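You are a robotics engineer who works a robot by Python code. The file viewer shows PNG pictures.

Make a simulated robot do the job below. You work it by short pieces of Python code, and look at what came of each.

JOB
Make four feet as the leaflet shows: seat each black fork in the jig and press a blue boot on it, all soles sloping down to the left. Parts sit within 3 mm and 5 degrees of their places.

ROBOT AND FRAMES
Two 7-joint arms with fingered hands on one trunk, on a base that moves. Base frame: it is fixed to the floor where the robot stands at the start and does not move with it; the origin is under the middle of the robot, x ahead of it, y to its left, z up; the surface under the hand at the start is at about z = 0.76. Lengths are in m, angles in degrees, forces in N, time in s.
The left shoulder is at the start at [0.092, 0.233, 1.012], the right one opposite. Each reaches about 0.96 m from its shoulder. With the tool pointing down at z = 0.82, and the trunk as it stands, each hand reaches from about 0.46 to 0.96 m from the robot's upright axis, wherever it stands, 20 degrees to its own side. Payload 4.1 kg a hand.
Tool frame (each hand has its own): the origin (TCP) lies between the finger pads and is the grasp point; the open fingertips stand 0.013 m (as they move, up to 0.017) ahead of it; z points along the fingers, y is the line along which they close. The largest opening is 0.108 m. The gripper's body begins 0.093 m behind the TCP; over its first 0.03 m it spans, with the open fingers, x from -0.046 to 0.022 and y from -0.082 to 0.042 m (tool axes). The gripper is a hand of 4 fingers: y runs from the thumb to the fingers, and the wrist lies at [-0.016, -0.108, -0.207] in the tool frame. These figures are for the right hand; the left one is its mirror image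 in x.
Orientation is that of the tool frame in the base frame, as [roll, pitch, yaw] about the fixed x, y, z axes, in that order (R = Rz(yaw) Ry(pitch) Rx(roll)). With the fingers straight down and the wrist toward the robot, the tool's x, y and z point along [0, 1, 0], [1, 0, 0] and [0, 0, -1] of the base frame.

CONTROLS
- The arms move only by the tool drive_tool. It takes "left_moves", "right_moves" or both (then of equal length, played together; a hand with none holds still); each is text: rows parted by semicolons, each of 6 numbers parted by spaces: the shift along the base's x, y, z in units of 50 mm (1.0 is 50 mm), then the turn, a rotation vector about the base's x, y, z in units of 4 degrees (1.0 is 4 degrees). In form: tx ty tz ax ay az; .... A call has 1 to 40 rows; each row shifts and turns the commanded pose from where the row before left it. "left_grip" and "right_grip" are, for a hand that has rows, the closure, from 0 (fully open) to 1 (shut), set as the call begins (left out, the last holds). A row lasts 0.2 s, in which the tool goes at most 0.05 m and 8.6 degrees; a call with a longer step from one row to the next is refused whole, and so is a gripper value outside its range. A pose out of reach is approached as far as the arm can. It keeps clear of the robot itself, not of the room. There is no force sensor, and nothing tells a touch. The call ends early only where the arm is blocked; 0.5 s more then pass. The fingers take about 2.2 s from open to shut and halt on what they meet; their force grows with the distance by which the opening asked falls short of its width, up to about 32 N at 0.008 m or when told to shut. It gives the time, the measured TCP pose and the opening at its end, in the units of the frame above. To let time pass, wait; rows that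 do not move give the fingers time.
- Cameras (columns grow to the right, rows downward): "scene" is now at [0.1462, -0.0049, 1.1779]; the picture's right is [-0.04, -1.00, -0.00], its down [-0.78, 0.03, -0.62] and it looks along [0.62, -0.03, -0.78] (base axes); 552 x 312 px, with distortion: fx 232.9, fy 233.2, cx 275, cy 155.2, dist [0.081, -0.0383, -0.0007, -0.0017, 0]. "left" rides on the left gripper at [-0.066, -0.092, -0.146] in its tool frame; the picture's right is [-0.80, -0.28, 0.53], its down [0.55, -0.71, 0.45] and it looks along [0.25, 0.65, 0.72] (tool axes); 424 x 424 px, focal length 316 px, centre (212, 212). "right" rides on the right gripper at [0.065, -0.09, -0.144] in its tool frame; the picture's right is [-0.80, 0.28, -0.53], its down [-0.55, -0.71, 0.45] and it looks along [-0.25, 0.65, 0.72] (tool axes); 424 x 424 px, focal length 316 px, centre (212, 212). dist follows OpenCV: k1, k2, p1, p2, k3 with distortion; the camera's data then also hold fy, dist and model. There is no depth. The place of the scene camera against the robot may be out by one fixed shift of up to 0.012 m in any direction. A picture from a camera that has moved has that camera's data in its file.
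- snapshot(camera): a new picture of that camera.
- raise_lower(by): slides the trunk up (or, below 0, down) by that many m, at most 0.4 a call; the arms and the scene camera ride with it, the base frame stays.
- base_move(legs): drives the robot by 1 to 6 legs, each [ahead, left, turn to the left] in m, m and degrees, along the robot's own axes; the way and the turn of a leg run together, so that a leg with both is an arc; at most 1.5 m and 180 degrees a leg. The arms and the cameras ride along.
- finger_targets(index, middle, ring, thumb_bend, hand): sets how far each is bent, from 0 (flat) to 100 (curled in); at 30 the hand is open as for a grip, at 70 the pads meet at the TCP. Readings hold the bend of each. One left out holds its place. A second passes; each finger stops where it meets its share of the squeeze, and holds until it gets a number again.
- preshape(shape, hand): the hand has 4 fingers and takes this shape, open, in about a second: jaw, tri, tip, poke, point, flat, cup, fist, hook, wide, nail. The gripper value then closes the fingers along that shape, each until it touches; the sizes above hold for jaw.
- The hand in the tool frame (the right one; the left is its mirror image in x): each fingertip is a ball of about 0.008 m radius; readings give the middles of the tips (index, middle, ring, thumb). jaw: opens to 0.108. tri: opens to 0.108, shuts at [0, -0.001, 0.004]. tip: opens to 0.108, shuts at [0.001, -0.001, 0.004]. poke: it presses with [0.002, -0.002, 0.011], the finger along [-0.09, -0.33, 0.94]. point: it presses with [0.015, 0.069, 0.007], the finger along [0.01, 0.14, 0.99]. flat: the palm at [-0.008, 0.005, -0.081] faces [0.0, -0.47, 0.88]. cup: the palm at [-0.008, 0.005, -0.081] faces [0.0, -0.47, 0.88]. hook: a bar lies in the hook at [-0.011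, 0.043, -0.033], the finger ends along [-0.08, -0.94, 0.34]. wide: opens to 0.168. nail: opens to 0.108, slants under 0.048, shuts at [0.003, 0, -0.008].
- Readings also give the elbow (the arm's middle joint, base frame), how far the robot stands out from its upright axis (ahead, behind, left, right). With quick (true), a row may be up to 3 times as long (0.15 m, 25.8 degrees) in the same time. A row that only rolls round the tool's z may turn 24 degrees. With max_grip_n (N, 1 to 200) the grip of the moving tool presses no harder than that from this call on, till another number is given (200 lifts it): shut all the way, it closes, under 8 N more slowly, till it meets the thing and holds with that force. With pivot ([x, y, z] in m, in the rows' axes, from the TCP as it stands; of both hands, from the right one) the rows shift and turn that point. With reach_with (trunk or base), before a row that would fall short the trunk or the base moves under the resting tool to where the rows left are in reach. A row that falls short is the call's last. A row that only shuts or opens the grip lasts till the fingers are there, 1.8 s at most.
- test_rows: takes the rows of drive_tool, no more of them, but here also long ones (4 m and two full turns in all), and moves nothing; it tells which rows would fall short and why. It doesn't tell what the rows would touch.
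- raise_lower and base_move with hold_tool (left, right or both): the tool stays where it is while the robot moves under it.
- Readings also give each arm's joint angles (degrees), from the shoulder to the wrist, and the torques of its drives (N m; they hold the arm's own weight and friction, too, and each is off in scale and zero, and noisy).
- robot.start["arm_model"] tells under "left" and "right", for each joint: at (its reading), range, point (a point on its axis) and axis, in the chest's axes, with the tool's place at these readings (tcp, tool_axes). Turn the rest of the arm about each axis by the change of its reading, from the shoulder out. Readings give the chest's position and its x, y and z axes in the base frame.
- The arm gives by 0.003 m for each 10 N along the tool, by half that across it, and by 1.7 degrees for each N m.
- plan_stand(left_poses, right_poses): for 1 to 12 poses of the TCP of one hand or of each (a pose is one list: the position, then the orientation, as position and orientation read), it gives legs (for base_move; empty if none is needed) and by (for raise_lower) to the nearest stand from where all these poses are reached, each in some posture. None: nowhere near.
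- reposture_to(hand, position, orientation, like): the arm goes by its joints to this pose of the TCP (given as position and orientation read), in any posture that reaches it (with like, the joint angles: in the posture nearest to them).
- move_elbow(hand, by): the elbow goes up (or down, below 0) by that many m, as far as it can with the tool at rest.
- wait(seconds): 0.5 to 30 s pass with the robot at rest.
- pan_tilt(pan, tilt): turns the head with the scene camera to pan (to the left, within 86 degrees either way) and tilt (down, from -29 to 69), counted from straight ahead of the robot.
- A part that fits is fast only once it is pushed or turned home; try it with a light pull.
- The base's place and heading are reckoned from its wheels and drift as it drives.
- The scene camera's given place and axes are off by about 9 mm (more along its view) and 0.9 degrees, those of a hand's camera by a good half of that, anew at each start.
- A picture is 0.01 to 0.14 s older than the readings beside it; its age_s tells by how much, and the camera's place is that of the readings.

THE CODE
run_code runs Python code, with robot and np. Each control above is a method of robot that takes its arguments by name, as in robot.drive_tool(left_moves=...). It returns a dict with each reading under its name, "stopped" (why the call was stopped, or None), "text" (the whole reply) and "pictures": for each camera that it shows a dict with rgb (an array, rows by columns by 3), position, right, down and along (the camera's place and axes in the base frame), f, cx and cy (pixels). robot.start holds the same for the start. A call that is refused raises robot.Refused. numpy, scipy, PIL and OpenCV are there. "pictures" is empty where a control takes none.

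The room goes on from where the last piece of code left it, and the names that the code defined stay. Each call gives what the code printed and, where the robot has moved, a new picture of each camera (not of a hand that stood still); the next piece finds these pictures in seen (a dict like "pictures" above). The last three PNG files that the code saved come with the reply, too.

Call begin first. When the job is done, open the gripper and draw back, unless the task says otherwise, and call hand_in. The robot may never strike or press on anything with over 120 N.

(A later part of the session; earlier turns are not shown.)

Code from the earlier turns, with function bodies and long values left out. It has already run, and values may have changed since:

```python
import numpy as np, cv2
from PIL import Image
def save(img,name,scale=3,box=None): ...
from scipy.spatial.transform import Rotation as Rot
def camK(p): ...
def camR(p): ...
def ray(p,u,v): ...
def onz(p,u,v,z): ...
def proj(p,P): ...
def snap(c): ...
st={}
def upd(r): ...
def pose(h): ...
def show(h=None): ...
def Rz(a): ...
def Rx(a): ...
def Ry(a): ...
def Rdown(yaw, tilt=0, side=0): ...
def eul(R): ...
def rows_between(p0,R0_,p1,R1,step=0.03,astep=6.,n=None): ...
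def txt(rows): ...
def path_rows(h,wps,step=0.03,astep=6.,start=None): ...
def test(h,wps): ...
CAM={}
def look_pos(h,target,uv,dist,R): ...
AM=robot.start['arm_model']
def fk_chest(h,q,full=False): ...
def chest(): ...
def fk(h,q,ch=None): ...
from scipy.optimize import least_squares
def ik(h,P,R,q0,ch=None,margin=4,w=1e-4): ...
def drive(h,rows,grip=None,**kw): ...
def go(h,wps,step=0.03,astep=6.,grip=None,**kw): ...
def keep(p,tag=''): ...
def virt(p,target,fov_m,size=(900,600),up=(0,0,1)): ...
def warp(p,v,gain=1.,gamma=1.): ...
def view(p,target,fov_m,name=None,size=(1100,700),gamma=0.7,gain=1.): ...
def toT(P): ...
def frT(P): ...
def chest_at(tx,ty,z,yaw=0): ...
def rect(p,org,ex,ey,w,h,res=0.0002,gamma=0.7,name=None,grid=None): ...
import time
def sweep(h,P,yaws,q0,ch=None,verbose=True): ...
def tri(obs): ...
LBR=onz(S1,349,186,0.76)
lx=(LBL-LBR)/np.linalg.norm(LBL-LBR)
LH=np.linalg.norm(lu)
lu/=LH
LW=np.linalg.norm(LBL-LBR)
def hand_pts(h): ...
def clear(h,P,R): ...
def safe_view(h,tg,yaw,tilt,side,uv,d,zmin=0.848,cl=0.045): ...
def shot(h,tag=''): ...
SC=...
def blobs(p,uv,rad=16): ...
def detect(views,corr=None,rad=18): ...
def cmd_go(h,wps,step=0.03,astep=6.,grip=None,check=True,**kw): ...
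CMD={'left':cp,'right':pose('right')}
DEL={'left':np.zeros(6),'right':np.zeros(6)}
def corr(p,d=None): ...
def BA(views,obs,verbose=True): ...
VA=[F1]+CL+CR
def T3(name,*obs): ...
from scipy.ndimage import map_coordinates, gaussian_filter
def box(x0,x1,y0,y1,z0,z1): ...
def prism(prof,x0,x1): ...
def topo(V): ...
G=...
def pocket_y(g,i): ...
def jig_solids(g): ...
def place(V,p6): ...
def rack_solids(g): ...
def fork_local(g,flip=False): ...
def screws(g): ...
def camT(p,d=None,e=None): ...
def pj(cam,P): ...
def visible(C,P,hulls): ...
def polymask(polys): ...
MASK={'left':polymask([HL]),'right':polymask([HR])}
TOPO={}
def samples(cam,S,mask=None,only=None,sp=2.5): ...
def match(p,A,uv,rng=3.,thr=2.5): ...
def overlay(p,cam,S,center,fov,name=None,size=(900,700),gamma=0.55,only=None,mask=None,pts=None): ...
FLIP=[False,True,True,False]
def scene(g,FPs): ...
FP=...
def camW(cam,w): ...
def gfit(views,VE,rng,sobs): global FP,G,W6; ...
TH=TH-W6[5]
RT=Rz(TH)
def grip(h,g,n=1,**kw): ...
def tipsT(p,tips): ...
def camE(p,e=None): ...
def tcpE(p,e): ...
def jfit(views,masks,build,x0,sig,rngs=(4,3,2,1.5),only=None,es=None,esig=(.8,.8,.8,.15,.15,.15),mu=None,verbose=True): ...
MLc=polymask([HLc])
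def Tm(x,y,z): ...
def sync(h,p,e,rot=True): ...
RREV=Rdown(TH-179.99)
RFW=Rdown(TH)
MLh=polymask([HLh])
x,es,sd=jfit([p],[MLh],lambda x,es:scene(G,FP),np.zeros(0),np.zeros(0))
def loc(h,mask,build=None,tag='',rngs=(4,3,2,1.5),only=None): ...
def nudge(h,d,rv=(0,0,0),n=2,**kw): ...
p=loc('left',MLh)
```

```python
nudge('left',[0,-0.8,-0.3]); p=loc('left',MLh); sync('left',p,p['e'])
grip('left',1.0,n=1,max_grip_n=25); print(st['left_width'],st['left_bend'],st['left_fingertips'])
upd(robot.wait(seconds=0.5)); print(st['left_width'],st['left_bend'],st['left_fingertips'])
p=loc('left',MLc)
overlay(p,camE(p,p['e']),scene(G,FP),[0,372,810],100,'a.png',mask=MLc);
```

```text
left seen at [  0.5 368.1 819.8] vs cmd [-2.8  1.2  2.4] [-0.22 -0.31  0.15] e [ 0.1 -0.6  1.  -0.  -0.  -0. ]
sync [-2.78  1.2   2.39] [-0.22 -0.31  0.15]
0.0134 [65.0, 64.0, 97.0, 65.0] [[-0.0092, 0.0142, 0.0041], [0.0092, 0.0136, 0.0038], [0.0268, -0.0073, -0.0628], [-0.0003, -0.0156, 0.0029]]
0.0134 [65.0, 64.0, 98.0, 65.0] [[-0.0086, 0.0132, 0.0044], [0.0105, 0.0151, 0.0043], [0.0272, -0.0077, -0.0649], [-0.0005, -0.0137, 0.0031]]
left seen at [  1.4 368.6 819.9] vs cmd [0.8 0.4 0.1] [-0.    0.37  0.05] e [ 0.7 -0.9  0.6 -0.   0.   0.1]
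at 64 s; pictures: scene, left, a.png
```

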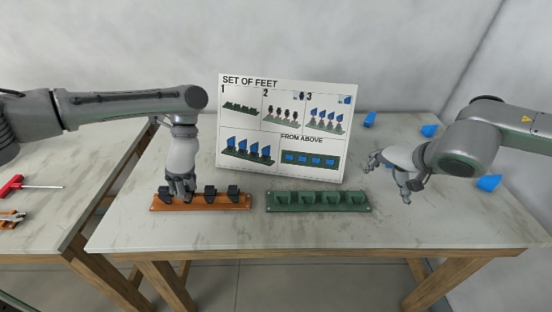

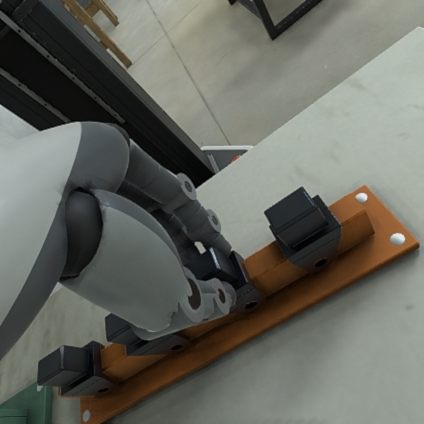

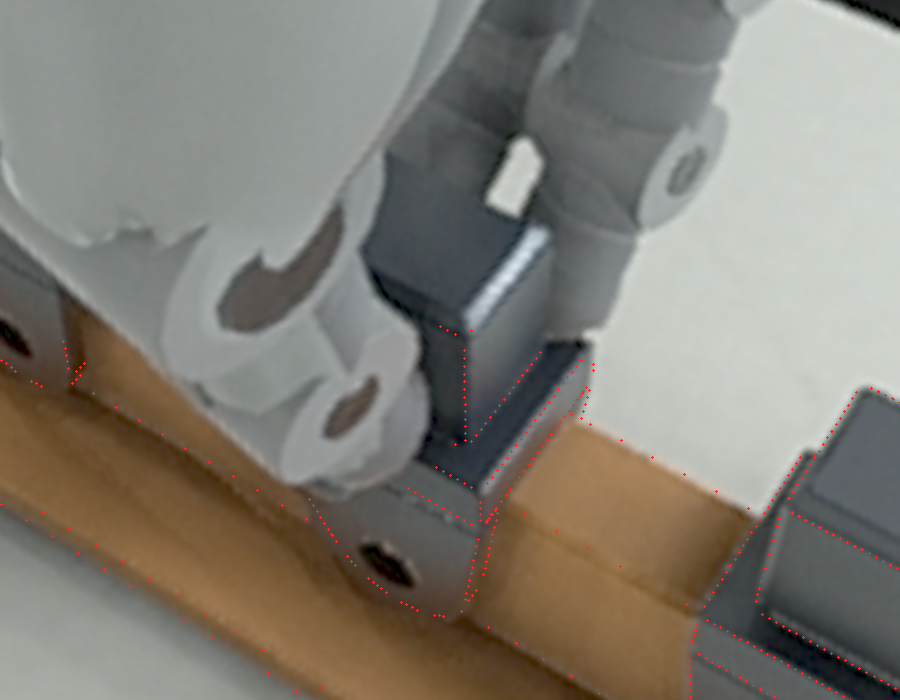

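```python
def p6_to(p6): return np.array(p6[:3],float),Rot.from_rotvec(p6[3:6],degrees=True).as_matrix()
def inhand(tc,obj): return tc[1].T@(obj[0]-tc[0]),tc[1].T@obj[1]
def fromhand(tc,ih): return tc[0]+tc[1]@ih[0],tc[1]@ih[1]
def fork_pose(i):
    c,R=p6_to(FP[i]); return c,R@(Rz(180) if FLIP[i] else np.eye(3))
IH=inhand(tcpE(p,p['e']),fork_pose(1)); print(IH); Pg=p
c=toT(CMD['left'][0])*1000
cmd_go('left',[(Tm(c[0],c[1],c[2]+36),None)],step=0.006)
cmd_go('left',[(Tm(c[0],c[1],905),None)],step=0.02)
p=shot('left','lifted'); print(st['left_fingertips'])
def solids_at(loc_,pose_,pre):
    return {pre+k:V@pose_[1].T+pose_[0] for k,V in loc_.items()}
held=solids_at(fork_local(G),fromhand(tcpE(p,np.zeros(6)),IH),'h')
overlay(p,camE(p),held,fromhand(tcpE(p,np.zeros(6)),IH)[0],80,'a.png',mask=MLc);
```

```text
(array([ 1.0297,  1.1473, 20.3185]), array([[-0.0026,  0.9999,  0.0102],
       [ 1.    ,  0.0027, -0.0079],
       [-0.008 ,  0.0101, -0.9999]]))
left T [  1.5 367.6 855.2] err [ 1.  -0.5 -0.6] [-0.08 -0.09  0.01] w 0.0121
left T [  1.4 369.5 904.4] err [ 0.9  1.3 -0.6] [-0.08 -0.19  0.11] w 0.0114
[[-0.0097, 0.0144, 0.0037], [0.0117, 0.0153, 0.0036], [0.0269, -0.0047, -0.0709], [-0.0004, -0.013, 0.0029]]
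at 66 s; pictures: scene, left, a.png
```

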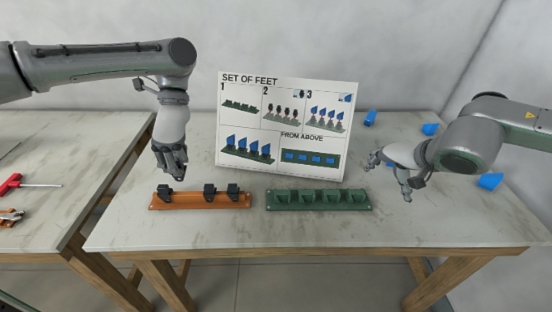

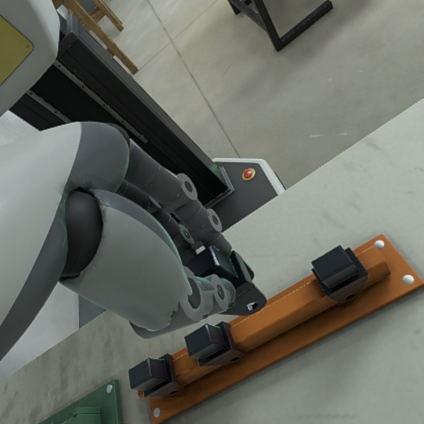

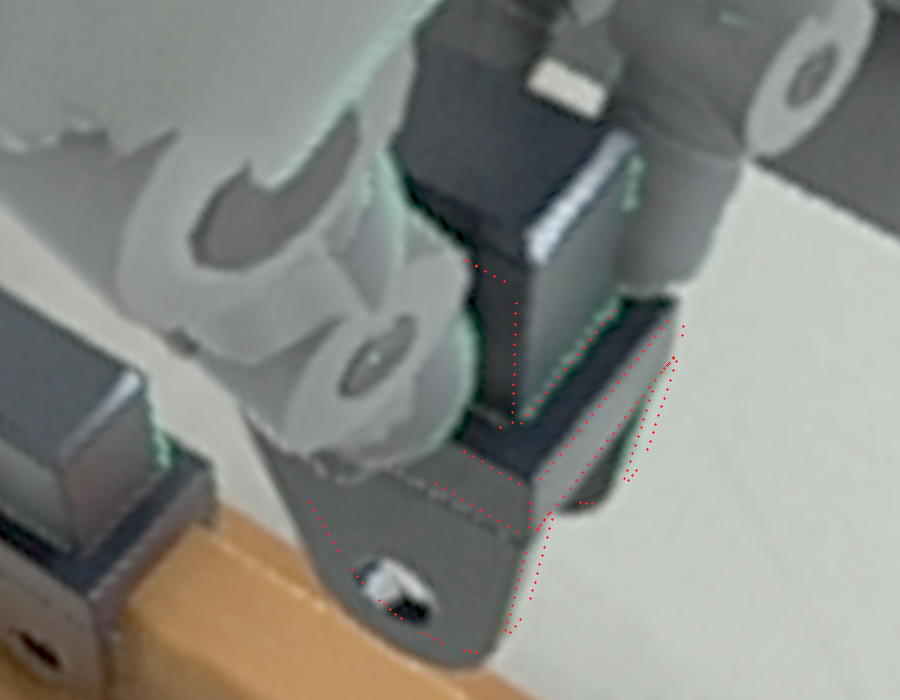

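```python
def ih_apply(ih,x):
    # x: shift (tool axes, mm) and turn (tool axes, deg) about the TCP
    dR=Rot.from_rotvec(x[3:6],degrees=True).as_matrix(); return dR@ih[0]+x[:3],dR@ih[1]
def static(g=None):
    S=jig_solids(G); S.update(rack_solids(G))
    for i,ps in FORKS.items(): S.update(solids_at(fork_local(G),ps,'f%d'%i))
    return S
FORKS={i:fork_pose(i) for i in(0,2,3)}
def fit_held(views,masks,ih,loc_,pre='h',sig=(1.5,1.5,1.5,5,3,2),rngs=(5,4,3,2,1.5),x0=None,only=None):
    def b(x,es):
        S=static(); S.update(solids_at(loc_,fromhand(tcpE(views[0],es[0]),ih_apply(ih,x)),pre)); return S
    x,es,sd=jfit(views,masks,b,np.zeros(6) if x0 is None else x0,np.array(sig,float),rngs=rngs,only=only,mu=np.zeros(6))
    for p,e in zip(views,es): p['e']=e
    ih2=ih_apply(ih,x); c,R=fromhand(tcpE(views[0],es[0]),ih2)
    print('part at',np.round(c,1),'rot',np.round(Rot.from_matrix(R).as_euler('xyz',degrees=True),1),'in hand',np.round(ih2[0],1))
    return ih2,(c,R),b(x,es)
grip('left',1.0,max_grip_n=12); print(st['left_width'],st['left_bend'],st['left_fingertips'])
p=shot('left','lifted')
HLg=[(0,140),(75,118),(118,120),(140,140),(195,170),(222,210),(234,246),(226,250),(213,246),(196,255),(200,272),(222,280),(229,296),(222,313),(175,340),(135,346),(122,320),(60,295),(0,370)]
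MLg=polymask([HLg])
IH2,fp,S=fit_held([p],[MLg],IH,fork_local(G))
overlay(p,camE(p,p['e']),S,fp[0],80,'a.png',mask=MLg);
```

```text
0.0131 [66.0, 65.0, 100.0, 65.0] [[-0.0087, 0.0137, 0.0042], [0.0102, 0.0146, 0.0042], [0.0269, -0.0047, -0.0709], [-0.0002, -0.0148, 0.0037]]
fit n 1372 med 0.14 x [ 0.88  0.52 -0.88 -0.11  0.54  0.33] sd [0.44 0.72 1.2  0.57 0.52 0.92] 
  e [[-1.37  0.48  0.87  0.04  0.09 -0.02]]
part at [ -1.7 367.9 886.2] rot [  0.2  -0.5 179.7] in hand [ 2.1  1.7 19.4]
at 67 s; pictures: scene, a.png
```

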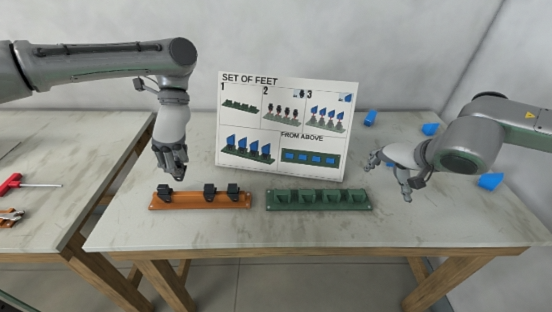

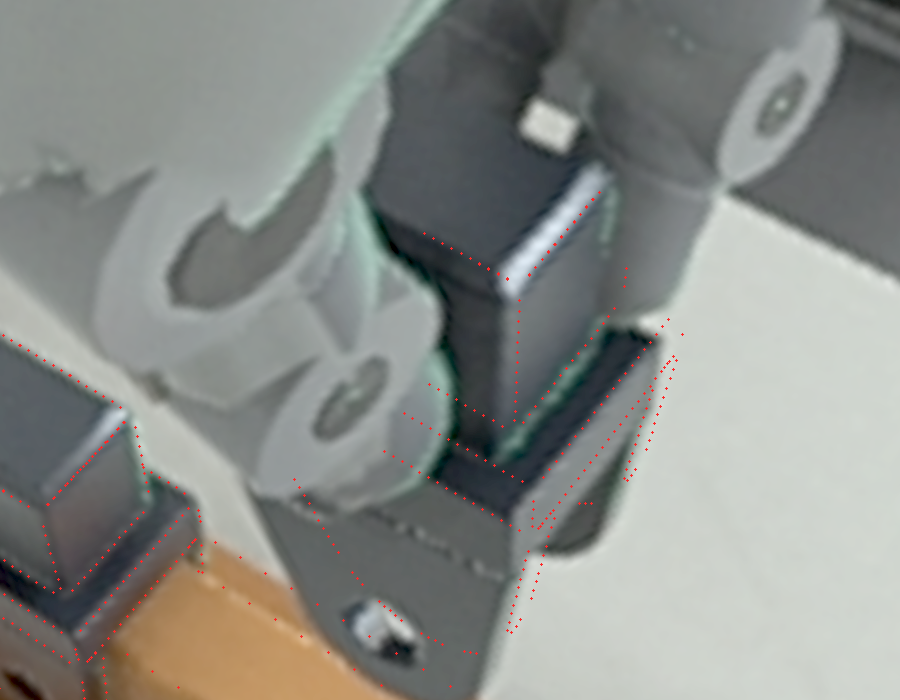

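```python
G.update(tc=1.2,th=29.0,fh=8.0,bw=7.5,bz=798.6)
TOPO.clear()
def score(p,cam,S,mask,only):
    A,uv=samples(cam,S,mask,only,sp=2.)
    if len(A)<5: return 0
    if '_g' not in p: match(p,A,uv)
    n=A[:,3:5]; g=0
    d=np.stack([map_coordinates(p['_g'][...,c],(uv+0.9*n).T[::-1],order=1)-map_coordinates(p['_g'][...,c],(uv-0.9*n).T[::-1],order=1) for c in range(3)],-1)
    return np.sqrt(np.clip(np.linalg.norm(d,axis=1),0,60)).mean()
def search_held(p,mask,ih,loc_,grid,pre='h',top=3):
    tc=tcpE(p,np.zeros(6)); cam=camE(p); R=[]
    for x in grid:
        S=solids_at(loc_,fromhand(tc,ih_apply(ih,np.array(x,float))),pre); R.append((score(p,cam,S,mask,None),x))
    R.sort(key=lambda a:-a[0]); print([(round(a,2),b) for a,b in R[:top]]); return np.array(R[0][1],float)
import itertools
grid=[(dx,dy,0,rx,ry,0) for dx in(-1,0,1) for dy in(-2,-1,0,1) for rx in range(-4,13,2) for ry in(-3,0,3)]
t0=time.time(); x0=search_held(p,MLg,IH,fork_local(G),grid); print(time.time()-t0)
IH2,fp,S=fit_held([p],[MLg],IH,fork_local(G),x0=x0,rngs=(3,2,1.5,1.5))
overlay(p,camE(p,p['e']),S,fp[0],80,'a.png',mask=MLg);
```

```text
[(np.float64(5.84), (0, -2, 0, 6, 0, 0)), (np.float64(5.8), (1, -2, 0, 6, -3, 0)), (np.float64(5.79), (1, -2, 0, 8, -3, 0))]
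2.2304606437683105
fit n 1392 med 0.17 x [ 0.96 -2.    0.6   5.63 -1.45 -0.29] sd [0.42 0.67 1.15 0.58 0.49 0.66] 
  e [[-1.31  0.65  0.7  -0.03  0.12  0.03]]
part at [  2.9 368.6 884.5] rot [  -1.7    5.2 -179.7] in hand [ 1.5 -2.9 21. ]
at 67 s; pictures: a.png
```

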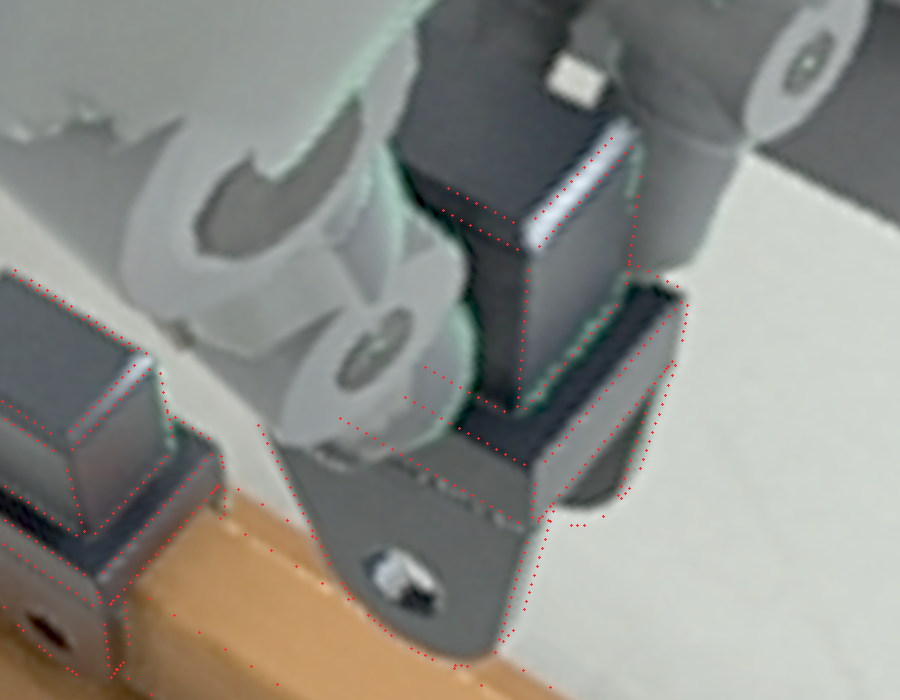

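```python
def hand_spheres(h,P,R,closed=False):
    s=-1 if h=='left' else 1; w=0.03 if closed else 0.062
    L=[(0.009*s,w,0.003,.012),(-0.01*s,w,0.003,.012),(-0.028*s,w,0,.012),(0,-w,0.002,.012),(0,w+.003,-0.03,.02),(-0.025*s,w+.003,-0.03,.02),(-0.01*s,0.045,-0.065,.035),(-0.005*s,-w*0.5-.03,-0.035,.018),(-0.01*s,-0.045,-0.08,.035),(-0.012*s,-0.02,-0.11,.05),(-0.014*s,-0.07,-0.16,.045),(0.065*s,-0.09,-0.15,0.03),(-0.016*s,-0.108,-0.207,0.05),(-0.016*s,-0.135,-0.26,0.065)]
    L=np.array(L); return L[:,:3]@R.T+P,L[:,3]
def env_clear(C,r,ztop=0.83):
    d=C-LBR; a=np.clip(d@lx,0,LW); b=np.clip(d@lu,0,LH); cl=np.linalg.norm(d-a[:,None]*lx-b[:,None]*lu,axis=1)-r
    T=toT(C); ct=T[:,2]-0.76-r
    q=np.maximum(np.maximum(np.array([-0.02,-0.13,0])-T,T-np.array([0.02,0.46,ztop])),0); cj=np.linalg.norm(q,axis=1)-r
    cw=T[:,1]+0.615-r
    return min(cl.min(),ct.min(),cj.min(),cw.min())
def arm_spheres(h,q,ch=None):
    P,R,pts=fk(h,q,ch); C=[pts[3]*(1-t)+pts[5]*t for t in np.linspace(0,1,6)]
    return np.array(C),np.array([.075,.065,.055,.05,.055,.065])
def cam_pose_for(h,tg,az,dep,uv,roll,dist):
    a=RT@np.array([np.cos(np.radians(dep))*np.cos(np.radians(az)),np.cos(np.radians(dep))*np.sin(np.radians(az)),-np.sin(np.radians(dep))])
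    r=np.cross(a,[0,0,1]); r/=np.linalg.norm(r); Rv=np.c_[r,np.cross(a,r),a]@Rz(roll)
    d=np.array([(uv[0]-212)/315.5,(uv[1]-212)/315.5,1]); d/=np.linalg.norm(d)
    Ra=Rot.align_vectors([[0,0,1]],[d])[0].as_matrix(); Rc=Rv@Ra
    R=Rc@CAM[h][1].T; return np.array(tg)-a*dist-R@CAM[h][0],R
def find_obs(h,tg,other,az,dep,n=1500,ztop=0.83,dists=(0.18,0.27),seed=0,q0=None,nik=40):
    rs=np.random.RandomState(seed); cand=[]; q0=np.array(q0 if q0 is not None else st[h+'_joint angles']); rg=np.array(AM[h]['range']); Rn=fk(h,q0)[1]
    for k in range(n):
        u=rs.uniform(70,160); uv=(u if h=='right' else 424-u,rs.uniform(80,320)); a=rs.uniform(*az); dp=rs.uniform(*dep); roll=rs.uniform(-180,180); dist=rs.uniform(*dists)
        P,R=cam_pose_for(h,tg,a,dp,uv,roll,dist); C,r=hand_spheres(h,P,R)
        if env_clear(C,r,ztop)<0.025: continue
        if min((np.linalg.norm(C[:,None]-o[0][None],axis=2)-r[:,None]-o[1][None]).min() for o in other)<0.035: continue
        cand.append((np.degrees(Rot.from_matrix(R@Rn.T).magnitude())/100+dist*8,P,R,(a,dp,uv,roll,dist)))
    cand.sort(key=lambda c:c[0]); out=[]
    for c in cand[:nik]:
        q,e=ik(h,c[1],c[2],q0,margin=8)
        if e<0.001 and env_clear(*arm_spheres(h,q),ztop)>0.03: out.append((c[1],c[2],q,c[3]))
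        if len(out)>=4: break
    print(len(cand),'cands')
    for o in out: print(np.round(toT(o[0]),3),np.round(eul(RT.T@o[1])),np.round(o[2]),np.round(np.r_[o[3][0],o[3][1],o[3][2],o[3][3]]),round(o[3][4],3))
    return out
PY=[pocket_y(G,i) for i in range(4)]; print(PY)
oth=[hand_spheres('left',Tm(0,PY[0],z),RFW,True) for z in(820,900)]
OB=find_obs('right',Tm(0,PY[0],805),oth,(72,88),(15,32),ztop=0.80)
```

```text
[np.float64(105.04071207285955), np.float64(35.67576438266644), np.float64(-33.68918330752666), np.float64(-103.05413099771977)]
0 cands
at 67 s; pictures: none, as the robot has not moved
```

```python
def find_obs(h,tg,other,az,dep,n=4000,ztop=0.83,dists=(0.2,0.32),seed=0,q0=None,nik=60,closed=True,wrot=100):
    rs=np.random.RandomState(seed); cand=[]; q0=np.array(q0 if q0 is not None else st[h+'_joint angles']); Rn=fk(h,q0)[1]
    for k in range(n):
        u=rs.uniform(60,300); v=rs.uniform(60,350)
        if u>165 and v>105: continue
        uv=(u if h=='right' else 424-u,v); a=rs.uniform(*az); dp=rs.uniform(*dep); roll=rs.uniform(-180,180); dist=rs.uniform(*dists)
        P,R=cam_pose_for(h,tg,a,dp,uv,roll,dist); C,r=hand_spheres(h,P,R,closed)
        if env_clear(C,r,ztop)<0.02: continue
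        if min((np.linalg.norm(C[:,None]-o[0][None],axis=2)-r[:,None]-o[1][None]).min() for o in other)<0.035: continue
        cand.append((np.degrees(Rot.from_matrix(R@Rn.T).magnitude())/wrot+dist*8,P,R,(a,dp,uv,roll,dist)))
    cand.sort(key=lambda c:c[0]); out=[]
    for c in cand[:nik]:
        q,e=ik(h,c[1],c[2],q0,margin=8)
        if e<0.001 and env_clear(*arm_spheres(h,q),ztop)>0.03: out.append((c[1],c[2],q,c[3]))
        if len(out)>=4: break
    print(len(cand),'cands')
    for o in out: print(np.round(toT(o[0]),3),np.round(eul(RT.T@o[1])),np.round(o[2]),np.round(np.r_[o[3][0],o[3][1],o[3][2],o[3][3]]),round(o[3][4],3))
    return out
print(st['right_joint angles'],np.round(eul(RT.T@pose('right')[1])))
OB=find_obs('right',Tm(0,PY[0],805),oth,(68,86),(15,35),ztop=0.80)
```

```text
[59.3, 81.1, -63.7, 114.7, -117.8, 51.5, -150.3] [-180.   10.  114.]
152 cands
[ 0.065 -0.003  0.854] [153.  22. 156.] [  85.   66. -101.  100. -149.   -8. -144.] [ 69.  26.  74. 139. -53.] 0.245
[0.06  0.005 0.863] [148.  -2. 159.] [  89.   61. -108.   89. -156.  -30. -113.] [ 77.  31.  64. 222. -28.] 0.266
[ 0.069 -0.04   0.878] [161.  28. 156.] [  96.   68. -111.  104. -143.   -3. -149.] [ 70.  30.  67.  93. -58.] 0.277
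[ 0.065 -0.022  0.866] [161.  17. 163.] [ 102.   61. -120.   97. -156.  -17. -126.] [ 75.  32.  87. 138. -48.] 0.277
at 67 s; pictures: none, as the robot has not moved
```

```python
def flip(q): 
    q=np.array(q,float); q[4]+=180*(1 if q[4]<0 else -1); q[5]*=-1; q[6]+=180*(1 if q[6]<0 else -1); return q
def sweep_clear(h,qa,qb,ch=None):
    cs=[];Ps=[]
    for t in np.linspace(0,1,21):
        q=qa*(1-t)+qb*t; P,R,_=fk(h,q,ch); Ps.append(toT(P)); cs.append(min(env_clear(*hand_spheres(h,P,R)),env_clear(*arm_spheres(h,q,ch))))
    Ps=np.array(Ps); return min(cs),Ps.min(0),Ps.max(0)
for tilt in(10,20,30):
    Pf=Tm(-40,-150,1020); Rf=Rdown(TH+15,tilt)
    qa,e=ik('right',Pf,Rf,st['right_joint angles']); qb,e2=ik('right',Pf,Rf,flip(qa))
    print(tilt,np.round(qa),np.round(qb),e,e2,sweep_clear('right',qa,qb))
```

```text
10 [  67.   94.  -54.  121. -102.   52. -142.] [  34.   40.    2.  140.   51. -111.   32.] 1.4349693937456695e-08 0.0004239430617055658 (np.float64(0.07182888235179315), array([-0.117 , -0.1823,  1.02  ]), array([0.0505, 0.0733, 1.4204]))
20 [  63.   98.  -52.  127. -114.   42. -132.] [  32.   28.   10.  140.   42. -111.   19.] 4.622285318140775e-08 0.016991904066076875 (np.float64(0.024768791735261766), array([-0.1531, -0.2148,  1.02  ]), array([0.0349, 0.0782, 1.4361]))
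30 [  55.  101.  -47.  134. -133.   37. -115.] [ 116.  101. -140.  140.  -12.  -34.  113.] 3.19074580704525e-07 1.6239689489221578e-06 (np.float64(0.07788242558541038), array([-0.112, -0.15 ,  1.014]), array([-0.04  , -0.0179,  1.1047]))
at 67 s; pictures: none, as the robot has not moved
```

```python
OB=find_obs('right',Tm(0,PY[0],805),oth,(0,30),(10,24),ztop=0.80,n=6000)
OB2=find_obs('right',Tm(0,PY[0],805),oth,(50,68),(10,24),ztop=0.80,n=6000)
```

```text
95 cands
[-0.094 -0.026  0.817] [148.   0. 117.] [   6.   55.  -21.  135. -156.   42. -147.] [ 29.  16. 134. 164. -34.] 0.311
[-0.114  0.116  0.83 ] [-117.   36. -120.] [ 112.   18. -115.  131. -145.   70. -164.] [  14.   22.  158.  337. -155.] 0.288
[-0.139  0.165  0.87 ] [-102.   63. -116.] [ 110.    1. -113.  133. -156.  107. -140.] [   2.   11.   68.  297. -145.] 0.315
[-0.135  0.143  0.857] [-117.   47. -128.] [ 101.   18. -101.  134. -148.   93. -164.] [   5.   19.  126.  317. -150.] 0.317
141 cands
[ 0.014 -0.048  0.849] [149.  18. 134.] [  42.   72.  -52.  117. -145.   21. -155.] [ 52.  22.  67. 125. -49.] 0.27
[ 0.045 -0.031  0.865] [145.  34. 144.] [  50.   71.  -61.  113. -153.    9. -163.] [ 60.  18.  66. 108. -66.] 0.255
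[ 0.014 -0.062  0.859] [150.  27. 133.] [  41.   73.  -50.  122. -154.   27. -154.] [ 52.  21.  67.  93. -58.] 0.277
[ 0.009 -0.001  0.87 ] [139.   8. 143.] [  53.   72.  -68.  110. -136.   -4. -154.] [ 53.  24.  72. 234. -40.] 0.265
at 67 s; pictures: none, as the robot has not moved
```

```python
wps=[(Tm(-10,300,910),Rdown(TH-120)),(Tm(-10,200,910),Rdown(TH-60)),(Tm(0,PY[0],900),RFW)]
cmd_go('left',wps,step=0.02,astep=6); print(st['left_joint angles'],st['left_width'],st['left_fingertips'])
OB=find_obs('right',Tm(0,PY[0],805),oth,(76,88),(18,32),ztop=0.80,n=12000,dists=(0.24,0.32),seed=1,nik=100)
for o in OB:
    print(sweep_clear('right',np.array(st['right_joint angles']),o[2]),env_clear(*hand_spheres('right',o[0],o[1],True),0.8))
```

```text
left T [  0.8 106.3 899.5] err [ 0.8  1.3 -0.5] [-0.1   0.4  -0.33] w 0.0
[95.7, 37.2, -96.4, 122.1, 51.9, -78.9, 114.9] 0.0 [[-0.011, 0.0065, 0.0032], [0.0105, 0.0023, 0.0032], [0.0273, -0.0056, -0.0705], [-0.0022, -0.0021, 0.0022]]
663 cands
[0.071 0.014 0.843] [149.   5. 159.] [  85.   60. -105.   89. -156.  -24. -120.] [ 77.  27.  63. 185. -35.] 0.241
[0.066 0.005 0.823] [146.  10. 161.] [  80.   60. -101.   88. -156.  -27. -130.] [ 76.  19.  94. 156. -42.] 0.243
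[ 0.076 -0.021  0.849] [159.  13. 159.] [  97.   60. -117.   94. -155.  -16. -124.] [ 76.  30.  73. 124. -43.] 0.263
[0.056 0.002 0.849] [139.  -1. 160.] [  75.   62.  -95.   86. -156.  -35. -120.] [ 76.  21.  68. 222. -30.] 0.262
(np.float64(-0.009249788370002888), array([-0.0188, -0.166 ,  0.8426]), array([0.0946, 0.0139, 0.8576])) 0.025952342336146007
(np.float64(-0.00981147761316654), array([-0.0188, -0.166 ,  0.8227]), array([0.0936, 0.0055, 0.8576])) 0.021615185273375973
(np.float64(-0.009686257684212708), array([-0.0188, -0.166 ,  0.8486]), array([ 0.0862, -0.0197,  0.8576])) 0.020786396345696106
(np.float64(-0.006521085386573013), array([-0.0188, -0.166 ,  0.8486]), array([0.0962, 0.0017, 0.8626])) 0.027661265071525918
at 74 s; pictures: scene, left
```

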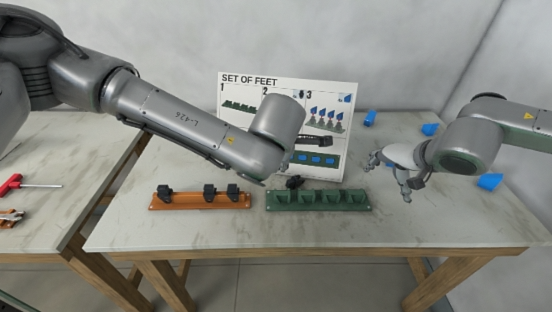

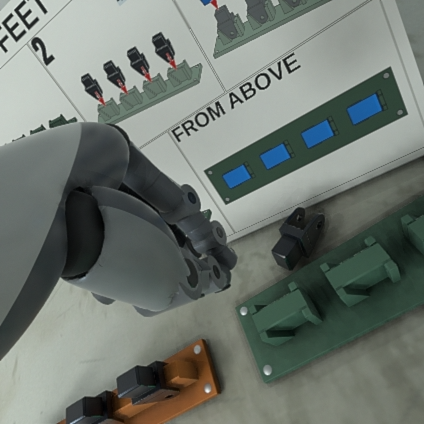

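```python
p=shot('left','dropped'); D1=p
MLs=polymask([[(0,140),(75,118),(118,120),(140,140),(200,185),(228,230),(242,262),(232,296),(175,315),(135,322),(95,308),(60,295),(0,370)]])
x,es,sd=jfit([p],[MLs],lambda x,es:static(),np.zeros(0),np.zeros(0)); p['e']=es[0]
c=toT(onz(corr(p),299,238,0.772))*1000; print(c)
v=overlay(p,camE(p,p['e']),None,c,110,'a.png',gamma=0.5)
q=shot('right','dropped'); D2=q
save(q['rgb'],'b.png',2)
```

```text
fit n 1209 med 0.19 x [] sd [] 
  e [[ 0.45  1.83 -0.1   0.1  -0.09 -0.06]]
[ 58.7864  59.9835 772.    ]
at 74 s; pictures: a.png, b.png
```

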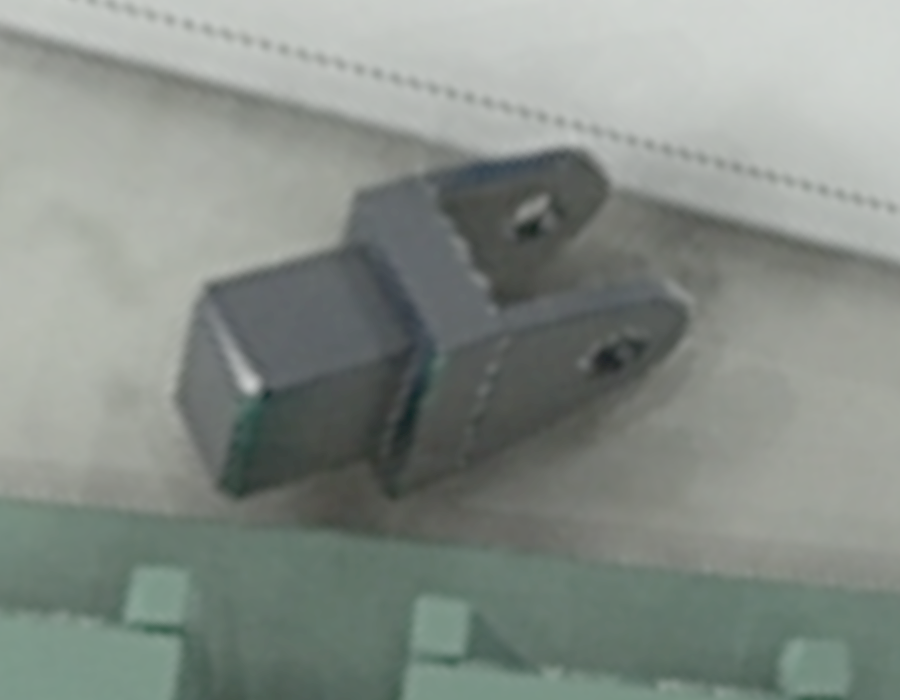

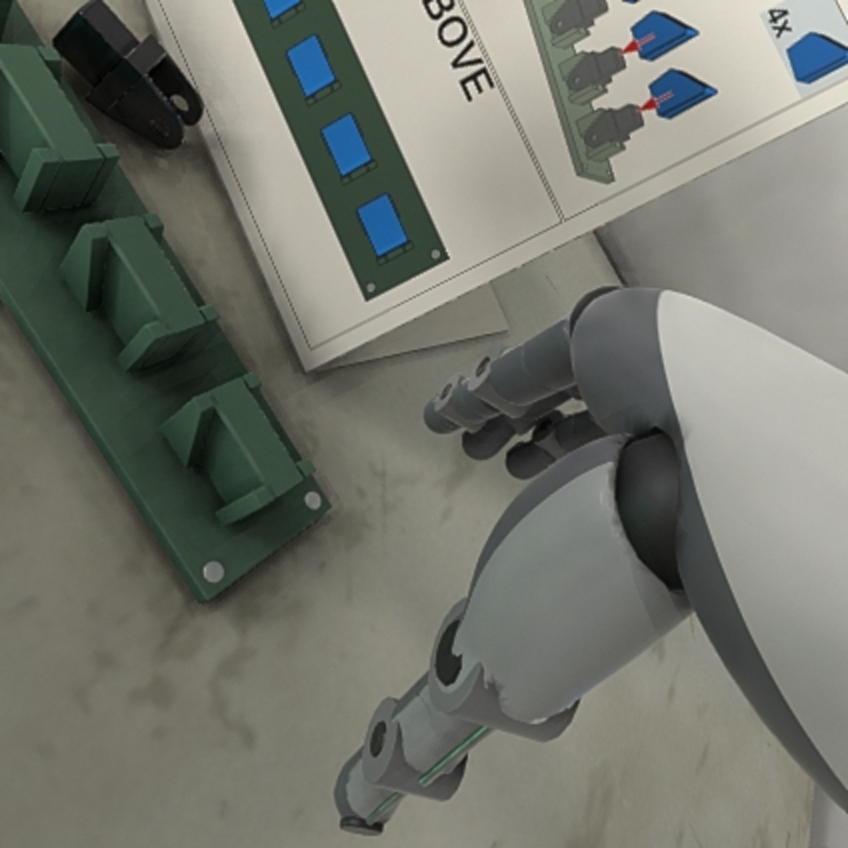

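```python
def pose_from_pts(obs_,x0):
    # obs_: (camera dict, pixel, local point)
    def f(x):
        c,R=p6_to(x); return np.concatenate([proj(v_,c+R@np.array(L,float))[0]-uv for v_,uv,L in obs_])
    s=least_squares(f,x0); print('res',np.round(s.fun,0)); return s.x
g=G; Rg=np.array([[0.87,0.45,0],[0,0,-1],[-0.45,0.87,0]]).T; Rg,_=np.linalg.qr(Rg); Rg=Rg*np.sign(np.diag(Rg.T@np.array([[0.87,0.45,0],[0,0,-1],[-0.45,0.87,0]]).T))
x0=np.r_[62,55,777,Rot.from_matrix(Rg).as_rotvec(degrees=True)]
xp=pose_from_pts([(v,(262,392),(-g['tw'],-g['tl'],27.8)),(v,(212,287),(g['tw'],-g['tl'],27.8)),(v,(232,498),(-g['tw'],g['tl'],27.8)),(v,(443,355),(-g['fw'],-g['fl'],8)),(v,(358,195),(g['fw'],-g['fl'],8)),(v,(393,498),(-g['fw'],g['fl'],8)),(v,(503,335),(-g['fw'],-g['fl'],0)),(v,(617,355),(-g['fw'],g['hy'],g['hz']))],x0)
print(xp)
def fit_free(views,masks,ps,loc_,pre='d',sig=(3,3,3,4,4,4),rngs=(4,3,2,1.5),extra=None):
    def mk(x): return ps[0]+x[:3],Rot.from_rotvec(x[3:6],degrees=True).as_matrix()@ps[1]
    def b(x,es):
        S=static(); S.update(solids_at(loc_,mk(x),pre)); return S
    x,es,sd=jfit(views,masks,b,np.zeros(6),np.array(sig,float),rngs=rngs)
    for p,e in zip(views,es): p['e']=e
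    return mk(x),b(x,es)
DP,S=fit_free([D1,D2],[MLs,MASK['right']],p6_to(xp),fork_local(G))
print(DP, min(V[:,2].min() for k,V in S.items() if k[0]=='d'))
a=overlay(D1,camE(D1,D1['e']),S,DP[0],100,size=(700,600))['rgb']; b=overlay(D2,camE(D2,D2['e']),S,DP[0],100,size=(700,600))['rgb']
Image.fromarray(np.hstack([a,b])).save('a.png')
upd(robot.preshape(shape='tip',hand='left')); print(st['left_width'],st['left_bend'],st['left_fingertips'])
for g_ in(0.55,0.75,0.85):
    grip('left',g_); print(g_,st['left_width'],st['left_bend'],st['left_fingertips'])
```

```text
res [ 4.  2. -1. -8.  6.  3. -3.  0. -1.  0. -4.  1. -2.  3.  2. -2.]
[ 62.5839  62.7672 768.4984 -75.5011 -21.4149  25.8787]
fit n 2133 med 0.21 x [-0.7   0.7   0.84 -0.18  0.67  1.04] sd [0.47 0.3  0.7  0.79 0.83 0.74] 
  e [[ 0.48  1.79 -0.2   0.13 -0.08 -0.07]
 [-0.17  0.77 -0.1   0.1  -0.01 -0.14]]
(array([ 61.8873,  63.4663, 769.3347]), array([[ 0.8465, -0.119 , -0.519 ],
       [ 0.5324,  0.1817,  0.8267],
       [-0.004 , -0.9761,  0.2172]])) 753.0579512866785
0.1027 [32.0, 92.0, 96.0, 32.0] [[-0.0018, 0.0562, 0.0055], [0.0099, -0.004, -0.0497], [0.0266, -0.0079, -0.0612], [0.0077, -0.0579, 0.0024]]
0.55 0.048 [52.0, 93.0, 95.0, 52.0] [[0.0, 0.0314, 0.004], [0.0093, -0.0038, -0.051], [0.0268, -0.0074, -0.0595], [0.0036, -0.0323, 0.0036]]
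0.75 0.029 [61.0, 93.0, 95.0, 59.0] [[-0.0008, 0.0198, 0.0051], [0.0105, -0.0037, -0.0507], [0.0267, -0.0082, -0.0593], [0.0013, -0.0218, 0.0032]]
0.85 0.0168 [65.0, 93.0, 95.0, 64.0] [[-0.0013, 0.0141, 0.0036], [0.0089, -0.0043, -0.0507], [0.0267, -0.0082, -0.0593], [0.0004, -0.0156, 0.0031]]
at 79 s; pictures: scene, left, a.png
```

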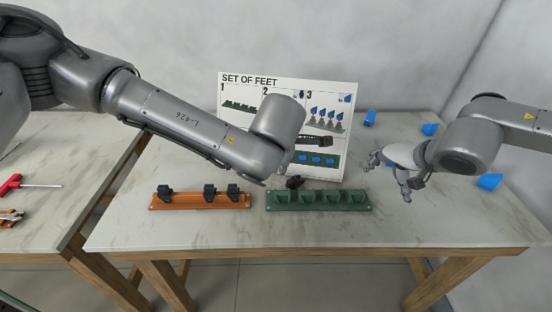

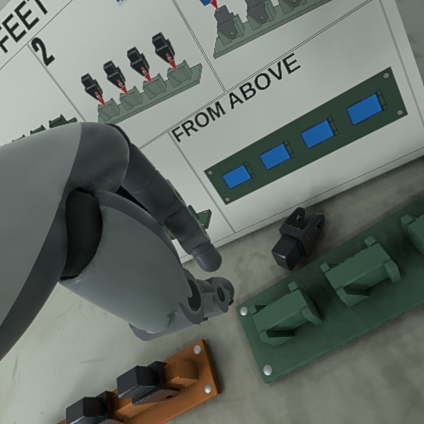

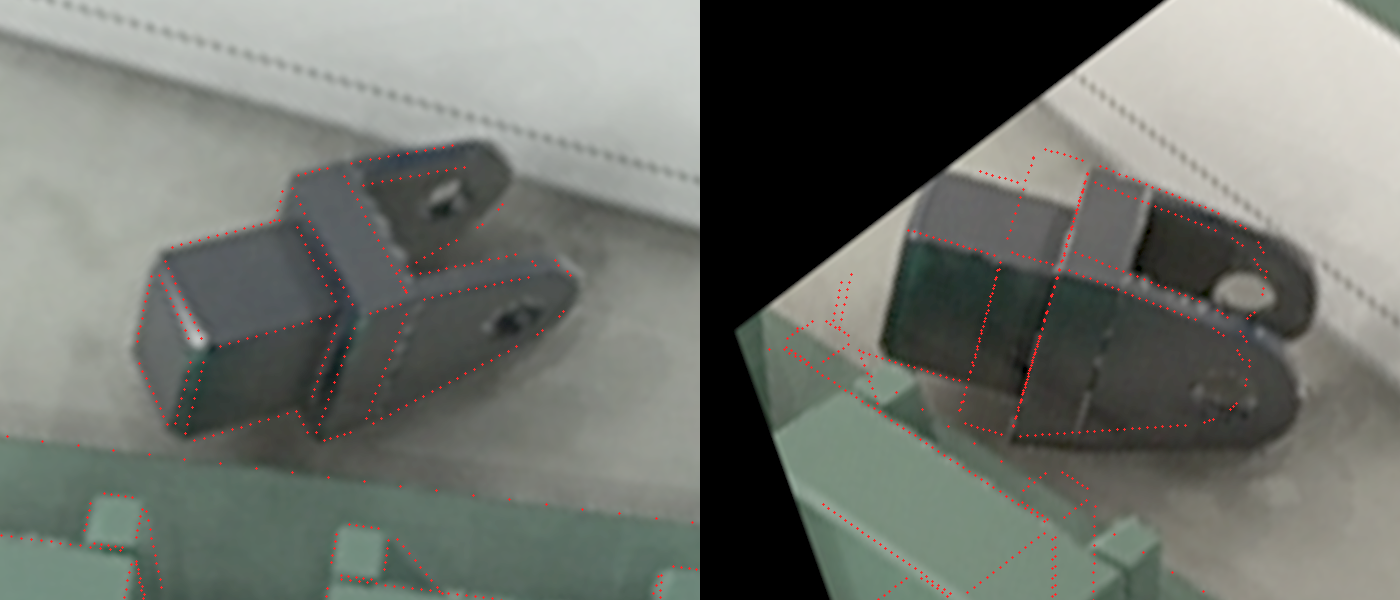

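```python
MLt=polymask([[(0,140),(75,118),(118,120),(140,140),(175,182),(205,218),(226,255),(222,274),(236,282),(238,304),(215,322),(175,340),(135,346),(122,320),(60,295),(0,370)]])
for p in VA: p['mask']=MASK[p['hand']]
D1['mask']=MLs; D2['mask']=MASK['right']
cmd_go('right',[(Tm(-30,-300,930),Rdown(TH+10))])
NV=[]
for x,y,z,yaw,tilt in [(-20,110,865,0,0),(-30,40,860,0,0),(-20,-30,870,10,0),(-10,-60,880,-30,0),(10,-20,880,-70,0),(-30,30,900,-20,15)]:
    cmd_go('left',[(Tm(x,y,z),Rdown(TH+yaw,tilt))]); p=shot('left','cal2'); p['mask']=MLt; NV.append(p)
cmd_go('left',[(Tm(-20,250,920),RFW),(Tm(-20,400,920),RFW)])
for x,y,z,yaw,tilt in [(-30,-120,900,20,0),(-30,-40,870,0,0),(-20,40,875,-20,10),(-30,100,880,0,10),(0,30,880,35,0),(-10,-30,930,10,-10)]:
    try:
        cmd_go('right',[(Tm(x,y,z),Rdown(TH+yaw,tilt))]); p=shot('right','cal2'); p['mask']=MASK['right']; NV.append(p)
    except RuntimeError as e: print(e)
Image.fromarray(np.vstack([np.hstack([c['rgb'] for c in NV[0:6:2]]),np.hstack([c['rgb'] for c in NV[6:9]])])).save('a.png')
```

```text
right T [ -27.9 -296.1  927.9] err [ 2.1  3.9 -2.1] [-0.18 -0.13  0.17] w 0.1077
left T [-18.  110.3 864. ] err [ 2.   0.3 -1. ] [ 0.    0.3  -0.33] w 0.0168
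left T [-29.3  42.6 861.2] err [0.7 2.6 1.2] [ 0.1   0.4  -0.43] w 0.0168
left T [-18.1 -28.  869. ] err [ 1.9  2.  -1. ] [ 0.18  0.13 -0.43] w 0.0168
left T [ -8.6 -59.1 879.8] err [ 1.4  0.9 -0.2] [ 0.14  0.04 -0.43] w 0.0168
left T [ 11.4 -19.2 879.9] err [ 1.4  0.8 -0.1] [ 0.19  0.07 -0.23] w 0.0168
left T [-30.5  29.4 899.2] err [-0.5 -0.6 -0.8] [ 0.07  0.19 -0.13] w 0.0168
left T [-19.5 401.7 917.6] err [ 0.5  1.7 -2.4] [ 0.    0.4  -0.23] w 0.0168
right T [ -32.7 -117.5  897.7] err [-2.7  2.5 -2.3] [-0.21 -0.29 -0.03] w 0.1077
right T [-31.2 -37.2 868. ] err [-1.2  2.8 -2. ] [-0.1  -0.1   0.07] w 0.1077
right T [-19.5  40.7 875.6] err [0.5 0.7 0.6] [-0.12  0.26  0.07] w 0.1077
right T [-30.7 102.2 878.2] err [-0.7  2.2 -1.8] [-0.1   0.   -0.03] w 0.1077
right T [  0.3  30.  878.2] err [ 0.3 -0.  -1.8] [-0.08 -0.06  0.07] w 0.1077
right T [-11.  -30.  928.6] err [-1.   0.  -1.4] [-0.28 -0.15 -0.03] w 0.1077
at 105 s; pictures: scene, right, left, a.png
```

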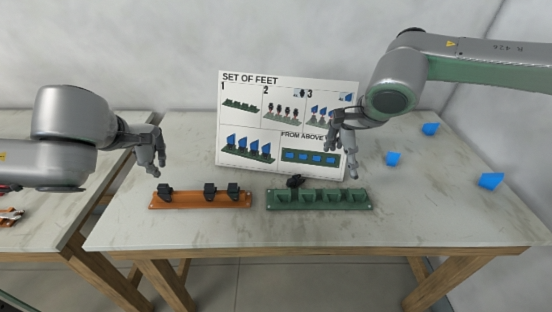

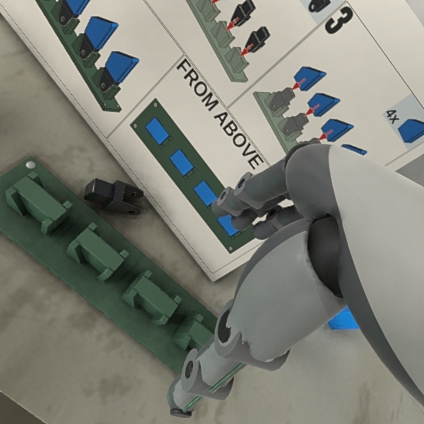

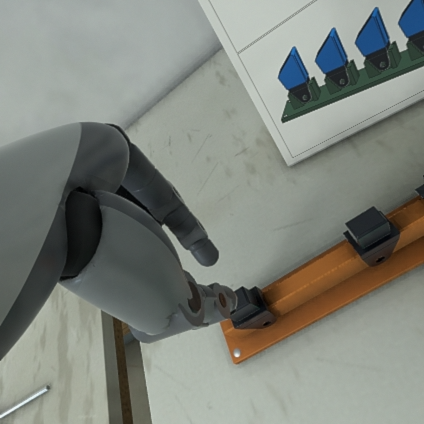

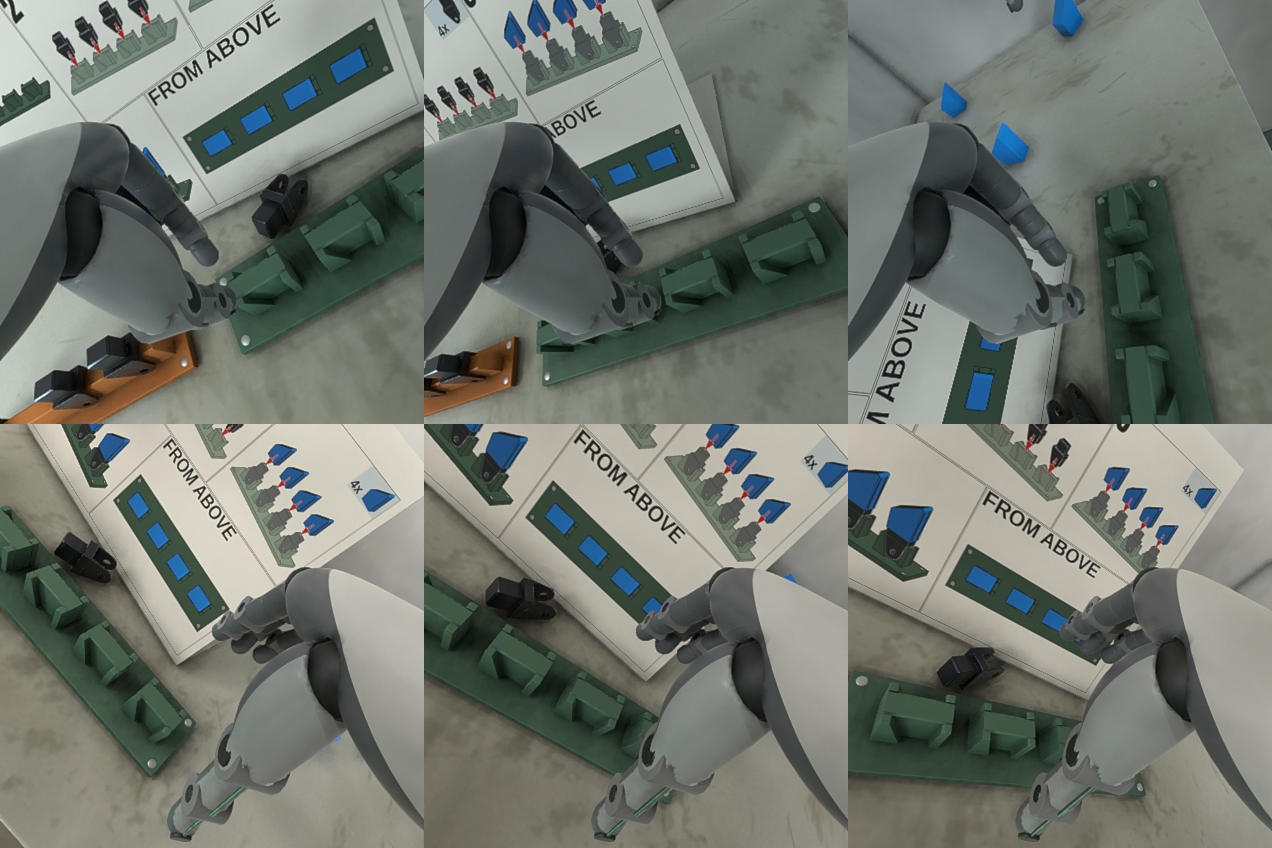

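```python
for p in VA: p['drop']=False
for p in NV+[D1,D2]: p['drop']=True
VB=VA+NV+[D1,D2]
for k,P in screws(G).items(): SC[k]=Tm(*P)
DELs=dict(DEL)
obs=detect(VB,corr,14); obs=[o for o in obs if not VB[o[0]]['mask'][int(o[2][1]),int(o[2][0])]]
res=BA(VB,obs)
for o,r in zip(obs,res):
    if VB[o[0]]['hand']=='right' or o[0]>17: print(o[0],o[1],np.round(r,1),round(o[3]),end=' | ')
```

```text
rms 1.023070070779062 max 3.0099154690454952
L [-0.3298  1.0491 -4.2399] [0.2518 0.3191 0.3726] [1.618  1.5984 1.3143]
R [  1.132  -12.4344 -14.0163] [-1.1604  0.021  -0.2592] [3.1936 3.0789 1.8264]
jBL [ 27.8 143.3 768.6] 16 [0.36 0.38 1.61]
jBR [  27.9 -141.8  768.3] 11 [0.67 0.61 1.7 ]
jFL [-28.2 143.3 768.7] 17 [0.31 0.35 1.6 ]
jFR [ -28.4 -141.7  768.7] 9 [0.58 0.57 1.72]
rBL [ 16.6 468.  768.6] 1 [0.85 0.75 1.74]
rBR [ 18.2 204.1 768.6] 14 [0.35 0.39 1.62]
rFL [-19.2 468.3 769. ] 2 [0.77 0.8  1.72]
rFR [-18.6 204.2 768.6] 15 [0.36 0.41 1.64]
13 jFR [-0.4  1.1] 58 | 14 jBR [-2.3 -0.5] 37 | 14 jFR [-0.9 -0.1] 78 | 15 jBR [ 0.9 -0.3] 45 | 15 jFR [ 1.  -0.1] 66 | 16 jBR [0.4 0.3] 49 | 16 jFR [0.7 0.7] 76 | 17 jBR [ 0.5 -1.9] 56 | 17 jFR [ 0.4 -1.7] 88 | 18 jFL [-1.8 -1.3] 75 | 18 rFR [-1.3 -1.7] 46 | 19 jFL [-0.4 -0.2] 58 | 19 rBR [-0.4 -0.2] 39 | 19 rFR [-0.3 -1. ] 33 | 20 jFL [0.5 1.1] 33 | 20 jBR [3.  0.7] 87 | 20 rBR [0.2 1.4] 29 | 20 rFR [0.3 1.1] 23 | 21 jBR [0.6 0.4] 52 | 21 jFR [0.9 0.5] 75 | 22 jBR [ 0.8 -0.2] 24 | 22 jFR [-0.4 -0.3] 46 | 23 jBL [ 1.7 -2.1] 31 | 24 jBR [-0.3 -0.3] 43 | 24 jFR [ 0.  -0.2] 62 | 27 jBL [-0.5 -0.2] 52 | 27 jFL [-0.4  0.5] 82 | 27 rBR [-0.5  0.2] 67 | 27 rFR [-0.5  0.1] 66 | 28 jBL [0.1 0.6] 46 | 28 jFL [0.1 1.2] 69 | 28 rBR [-0.   0.1] 47 | 28 rFR [1.2 0.9] 26 | 29 jBL [ 0.  -2.2] 53 | 30 jBL [-1.  -0.1] 52 | 30 jFL [-1.1 -0.2] 70 | 30 rBR [-0.9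 -0.2] 48 | 30 rFR [-0.9 -0.6] 46 | 31 jBR [-0.1 -0.5] 56 | 31 jFR [0.  0.1] 86 |
at 105 s; pictures: none, as the robot has not moved
```

```python
print(DELs,DEL)
W6=np.zeros(6)
p=NV[9]; ims=[]
for d in(np.zeros(6),DEL['right']):
    cam=camT(p,d); tips=tipsT(p,st['right_fingertips'])
    for c in (tips[:3].mean(0),tips[3]):
        v=overlay(p,cam,None,c,70,size=(500,500),gamma=0.7); im=v['rgb']
        for t in tips:
            uv=proj(v,t)[0]; rr=8*v['f']/np.linalg.norm(t-cam[0]); cv2.circle(im,(int(uv[0]),int(uv[1])),int(rr),(255,0,0),1)
        ims.append(im)
Image.fromarray(np.vstack([np.hstack(ims[:2]),np.hstack(ims[2:])])).save('a.png')
overlay(NV[7],camE(NV[7]),static(),[0,10,790],220,'b.png',size=(1300,700));
overlay(NV[6],camE(NV[6]),static(),[0,-40,790],260,'c.png',size=(1300,700));
```

```text
{'left': array([ 0.0015,  0.0028, -0.0012,  0.0054,  0.0044,  0.0045]), 'right': array([ 0.0004, -0.0053, -0.0057, -0.0103,  0.0013, -0.0033])} {'left': array([-0.0003,  0.001 , -0.0042,  0.0044,  0.0056,  0.0065]), 'right': array([ 0.0011, -0.0124, -0.014 , -0.0203,  0.0004, -0.0045])}
at 105 s; pictures: a.png, b.png, c.png
```

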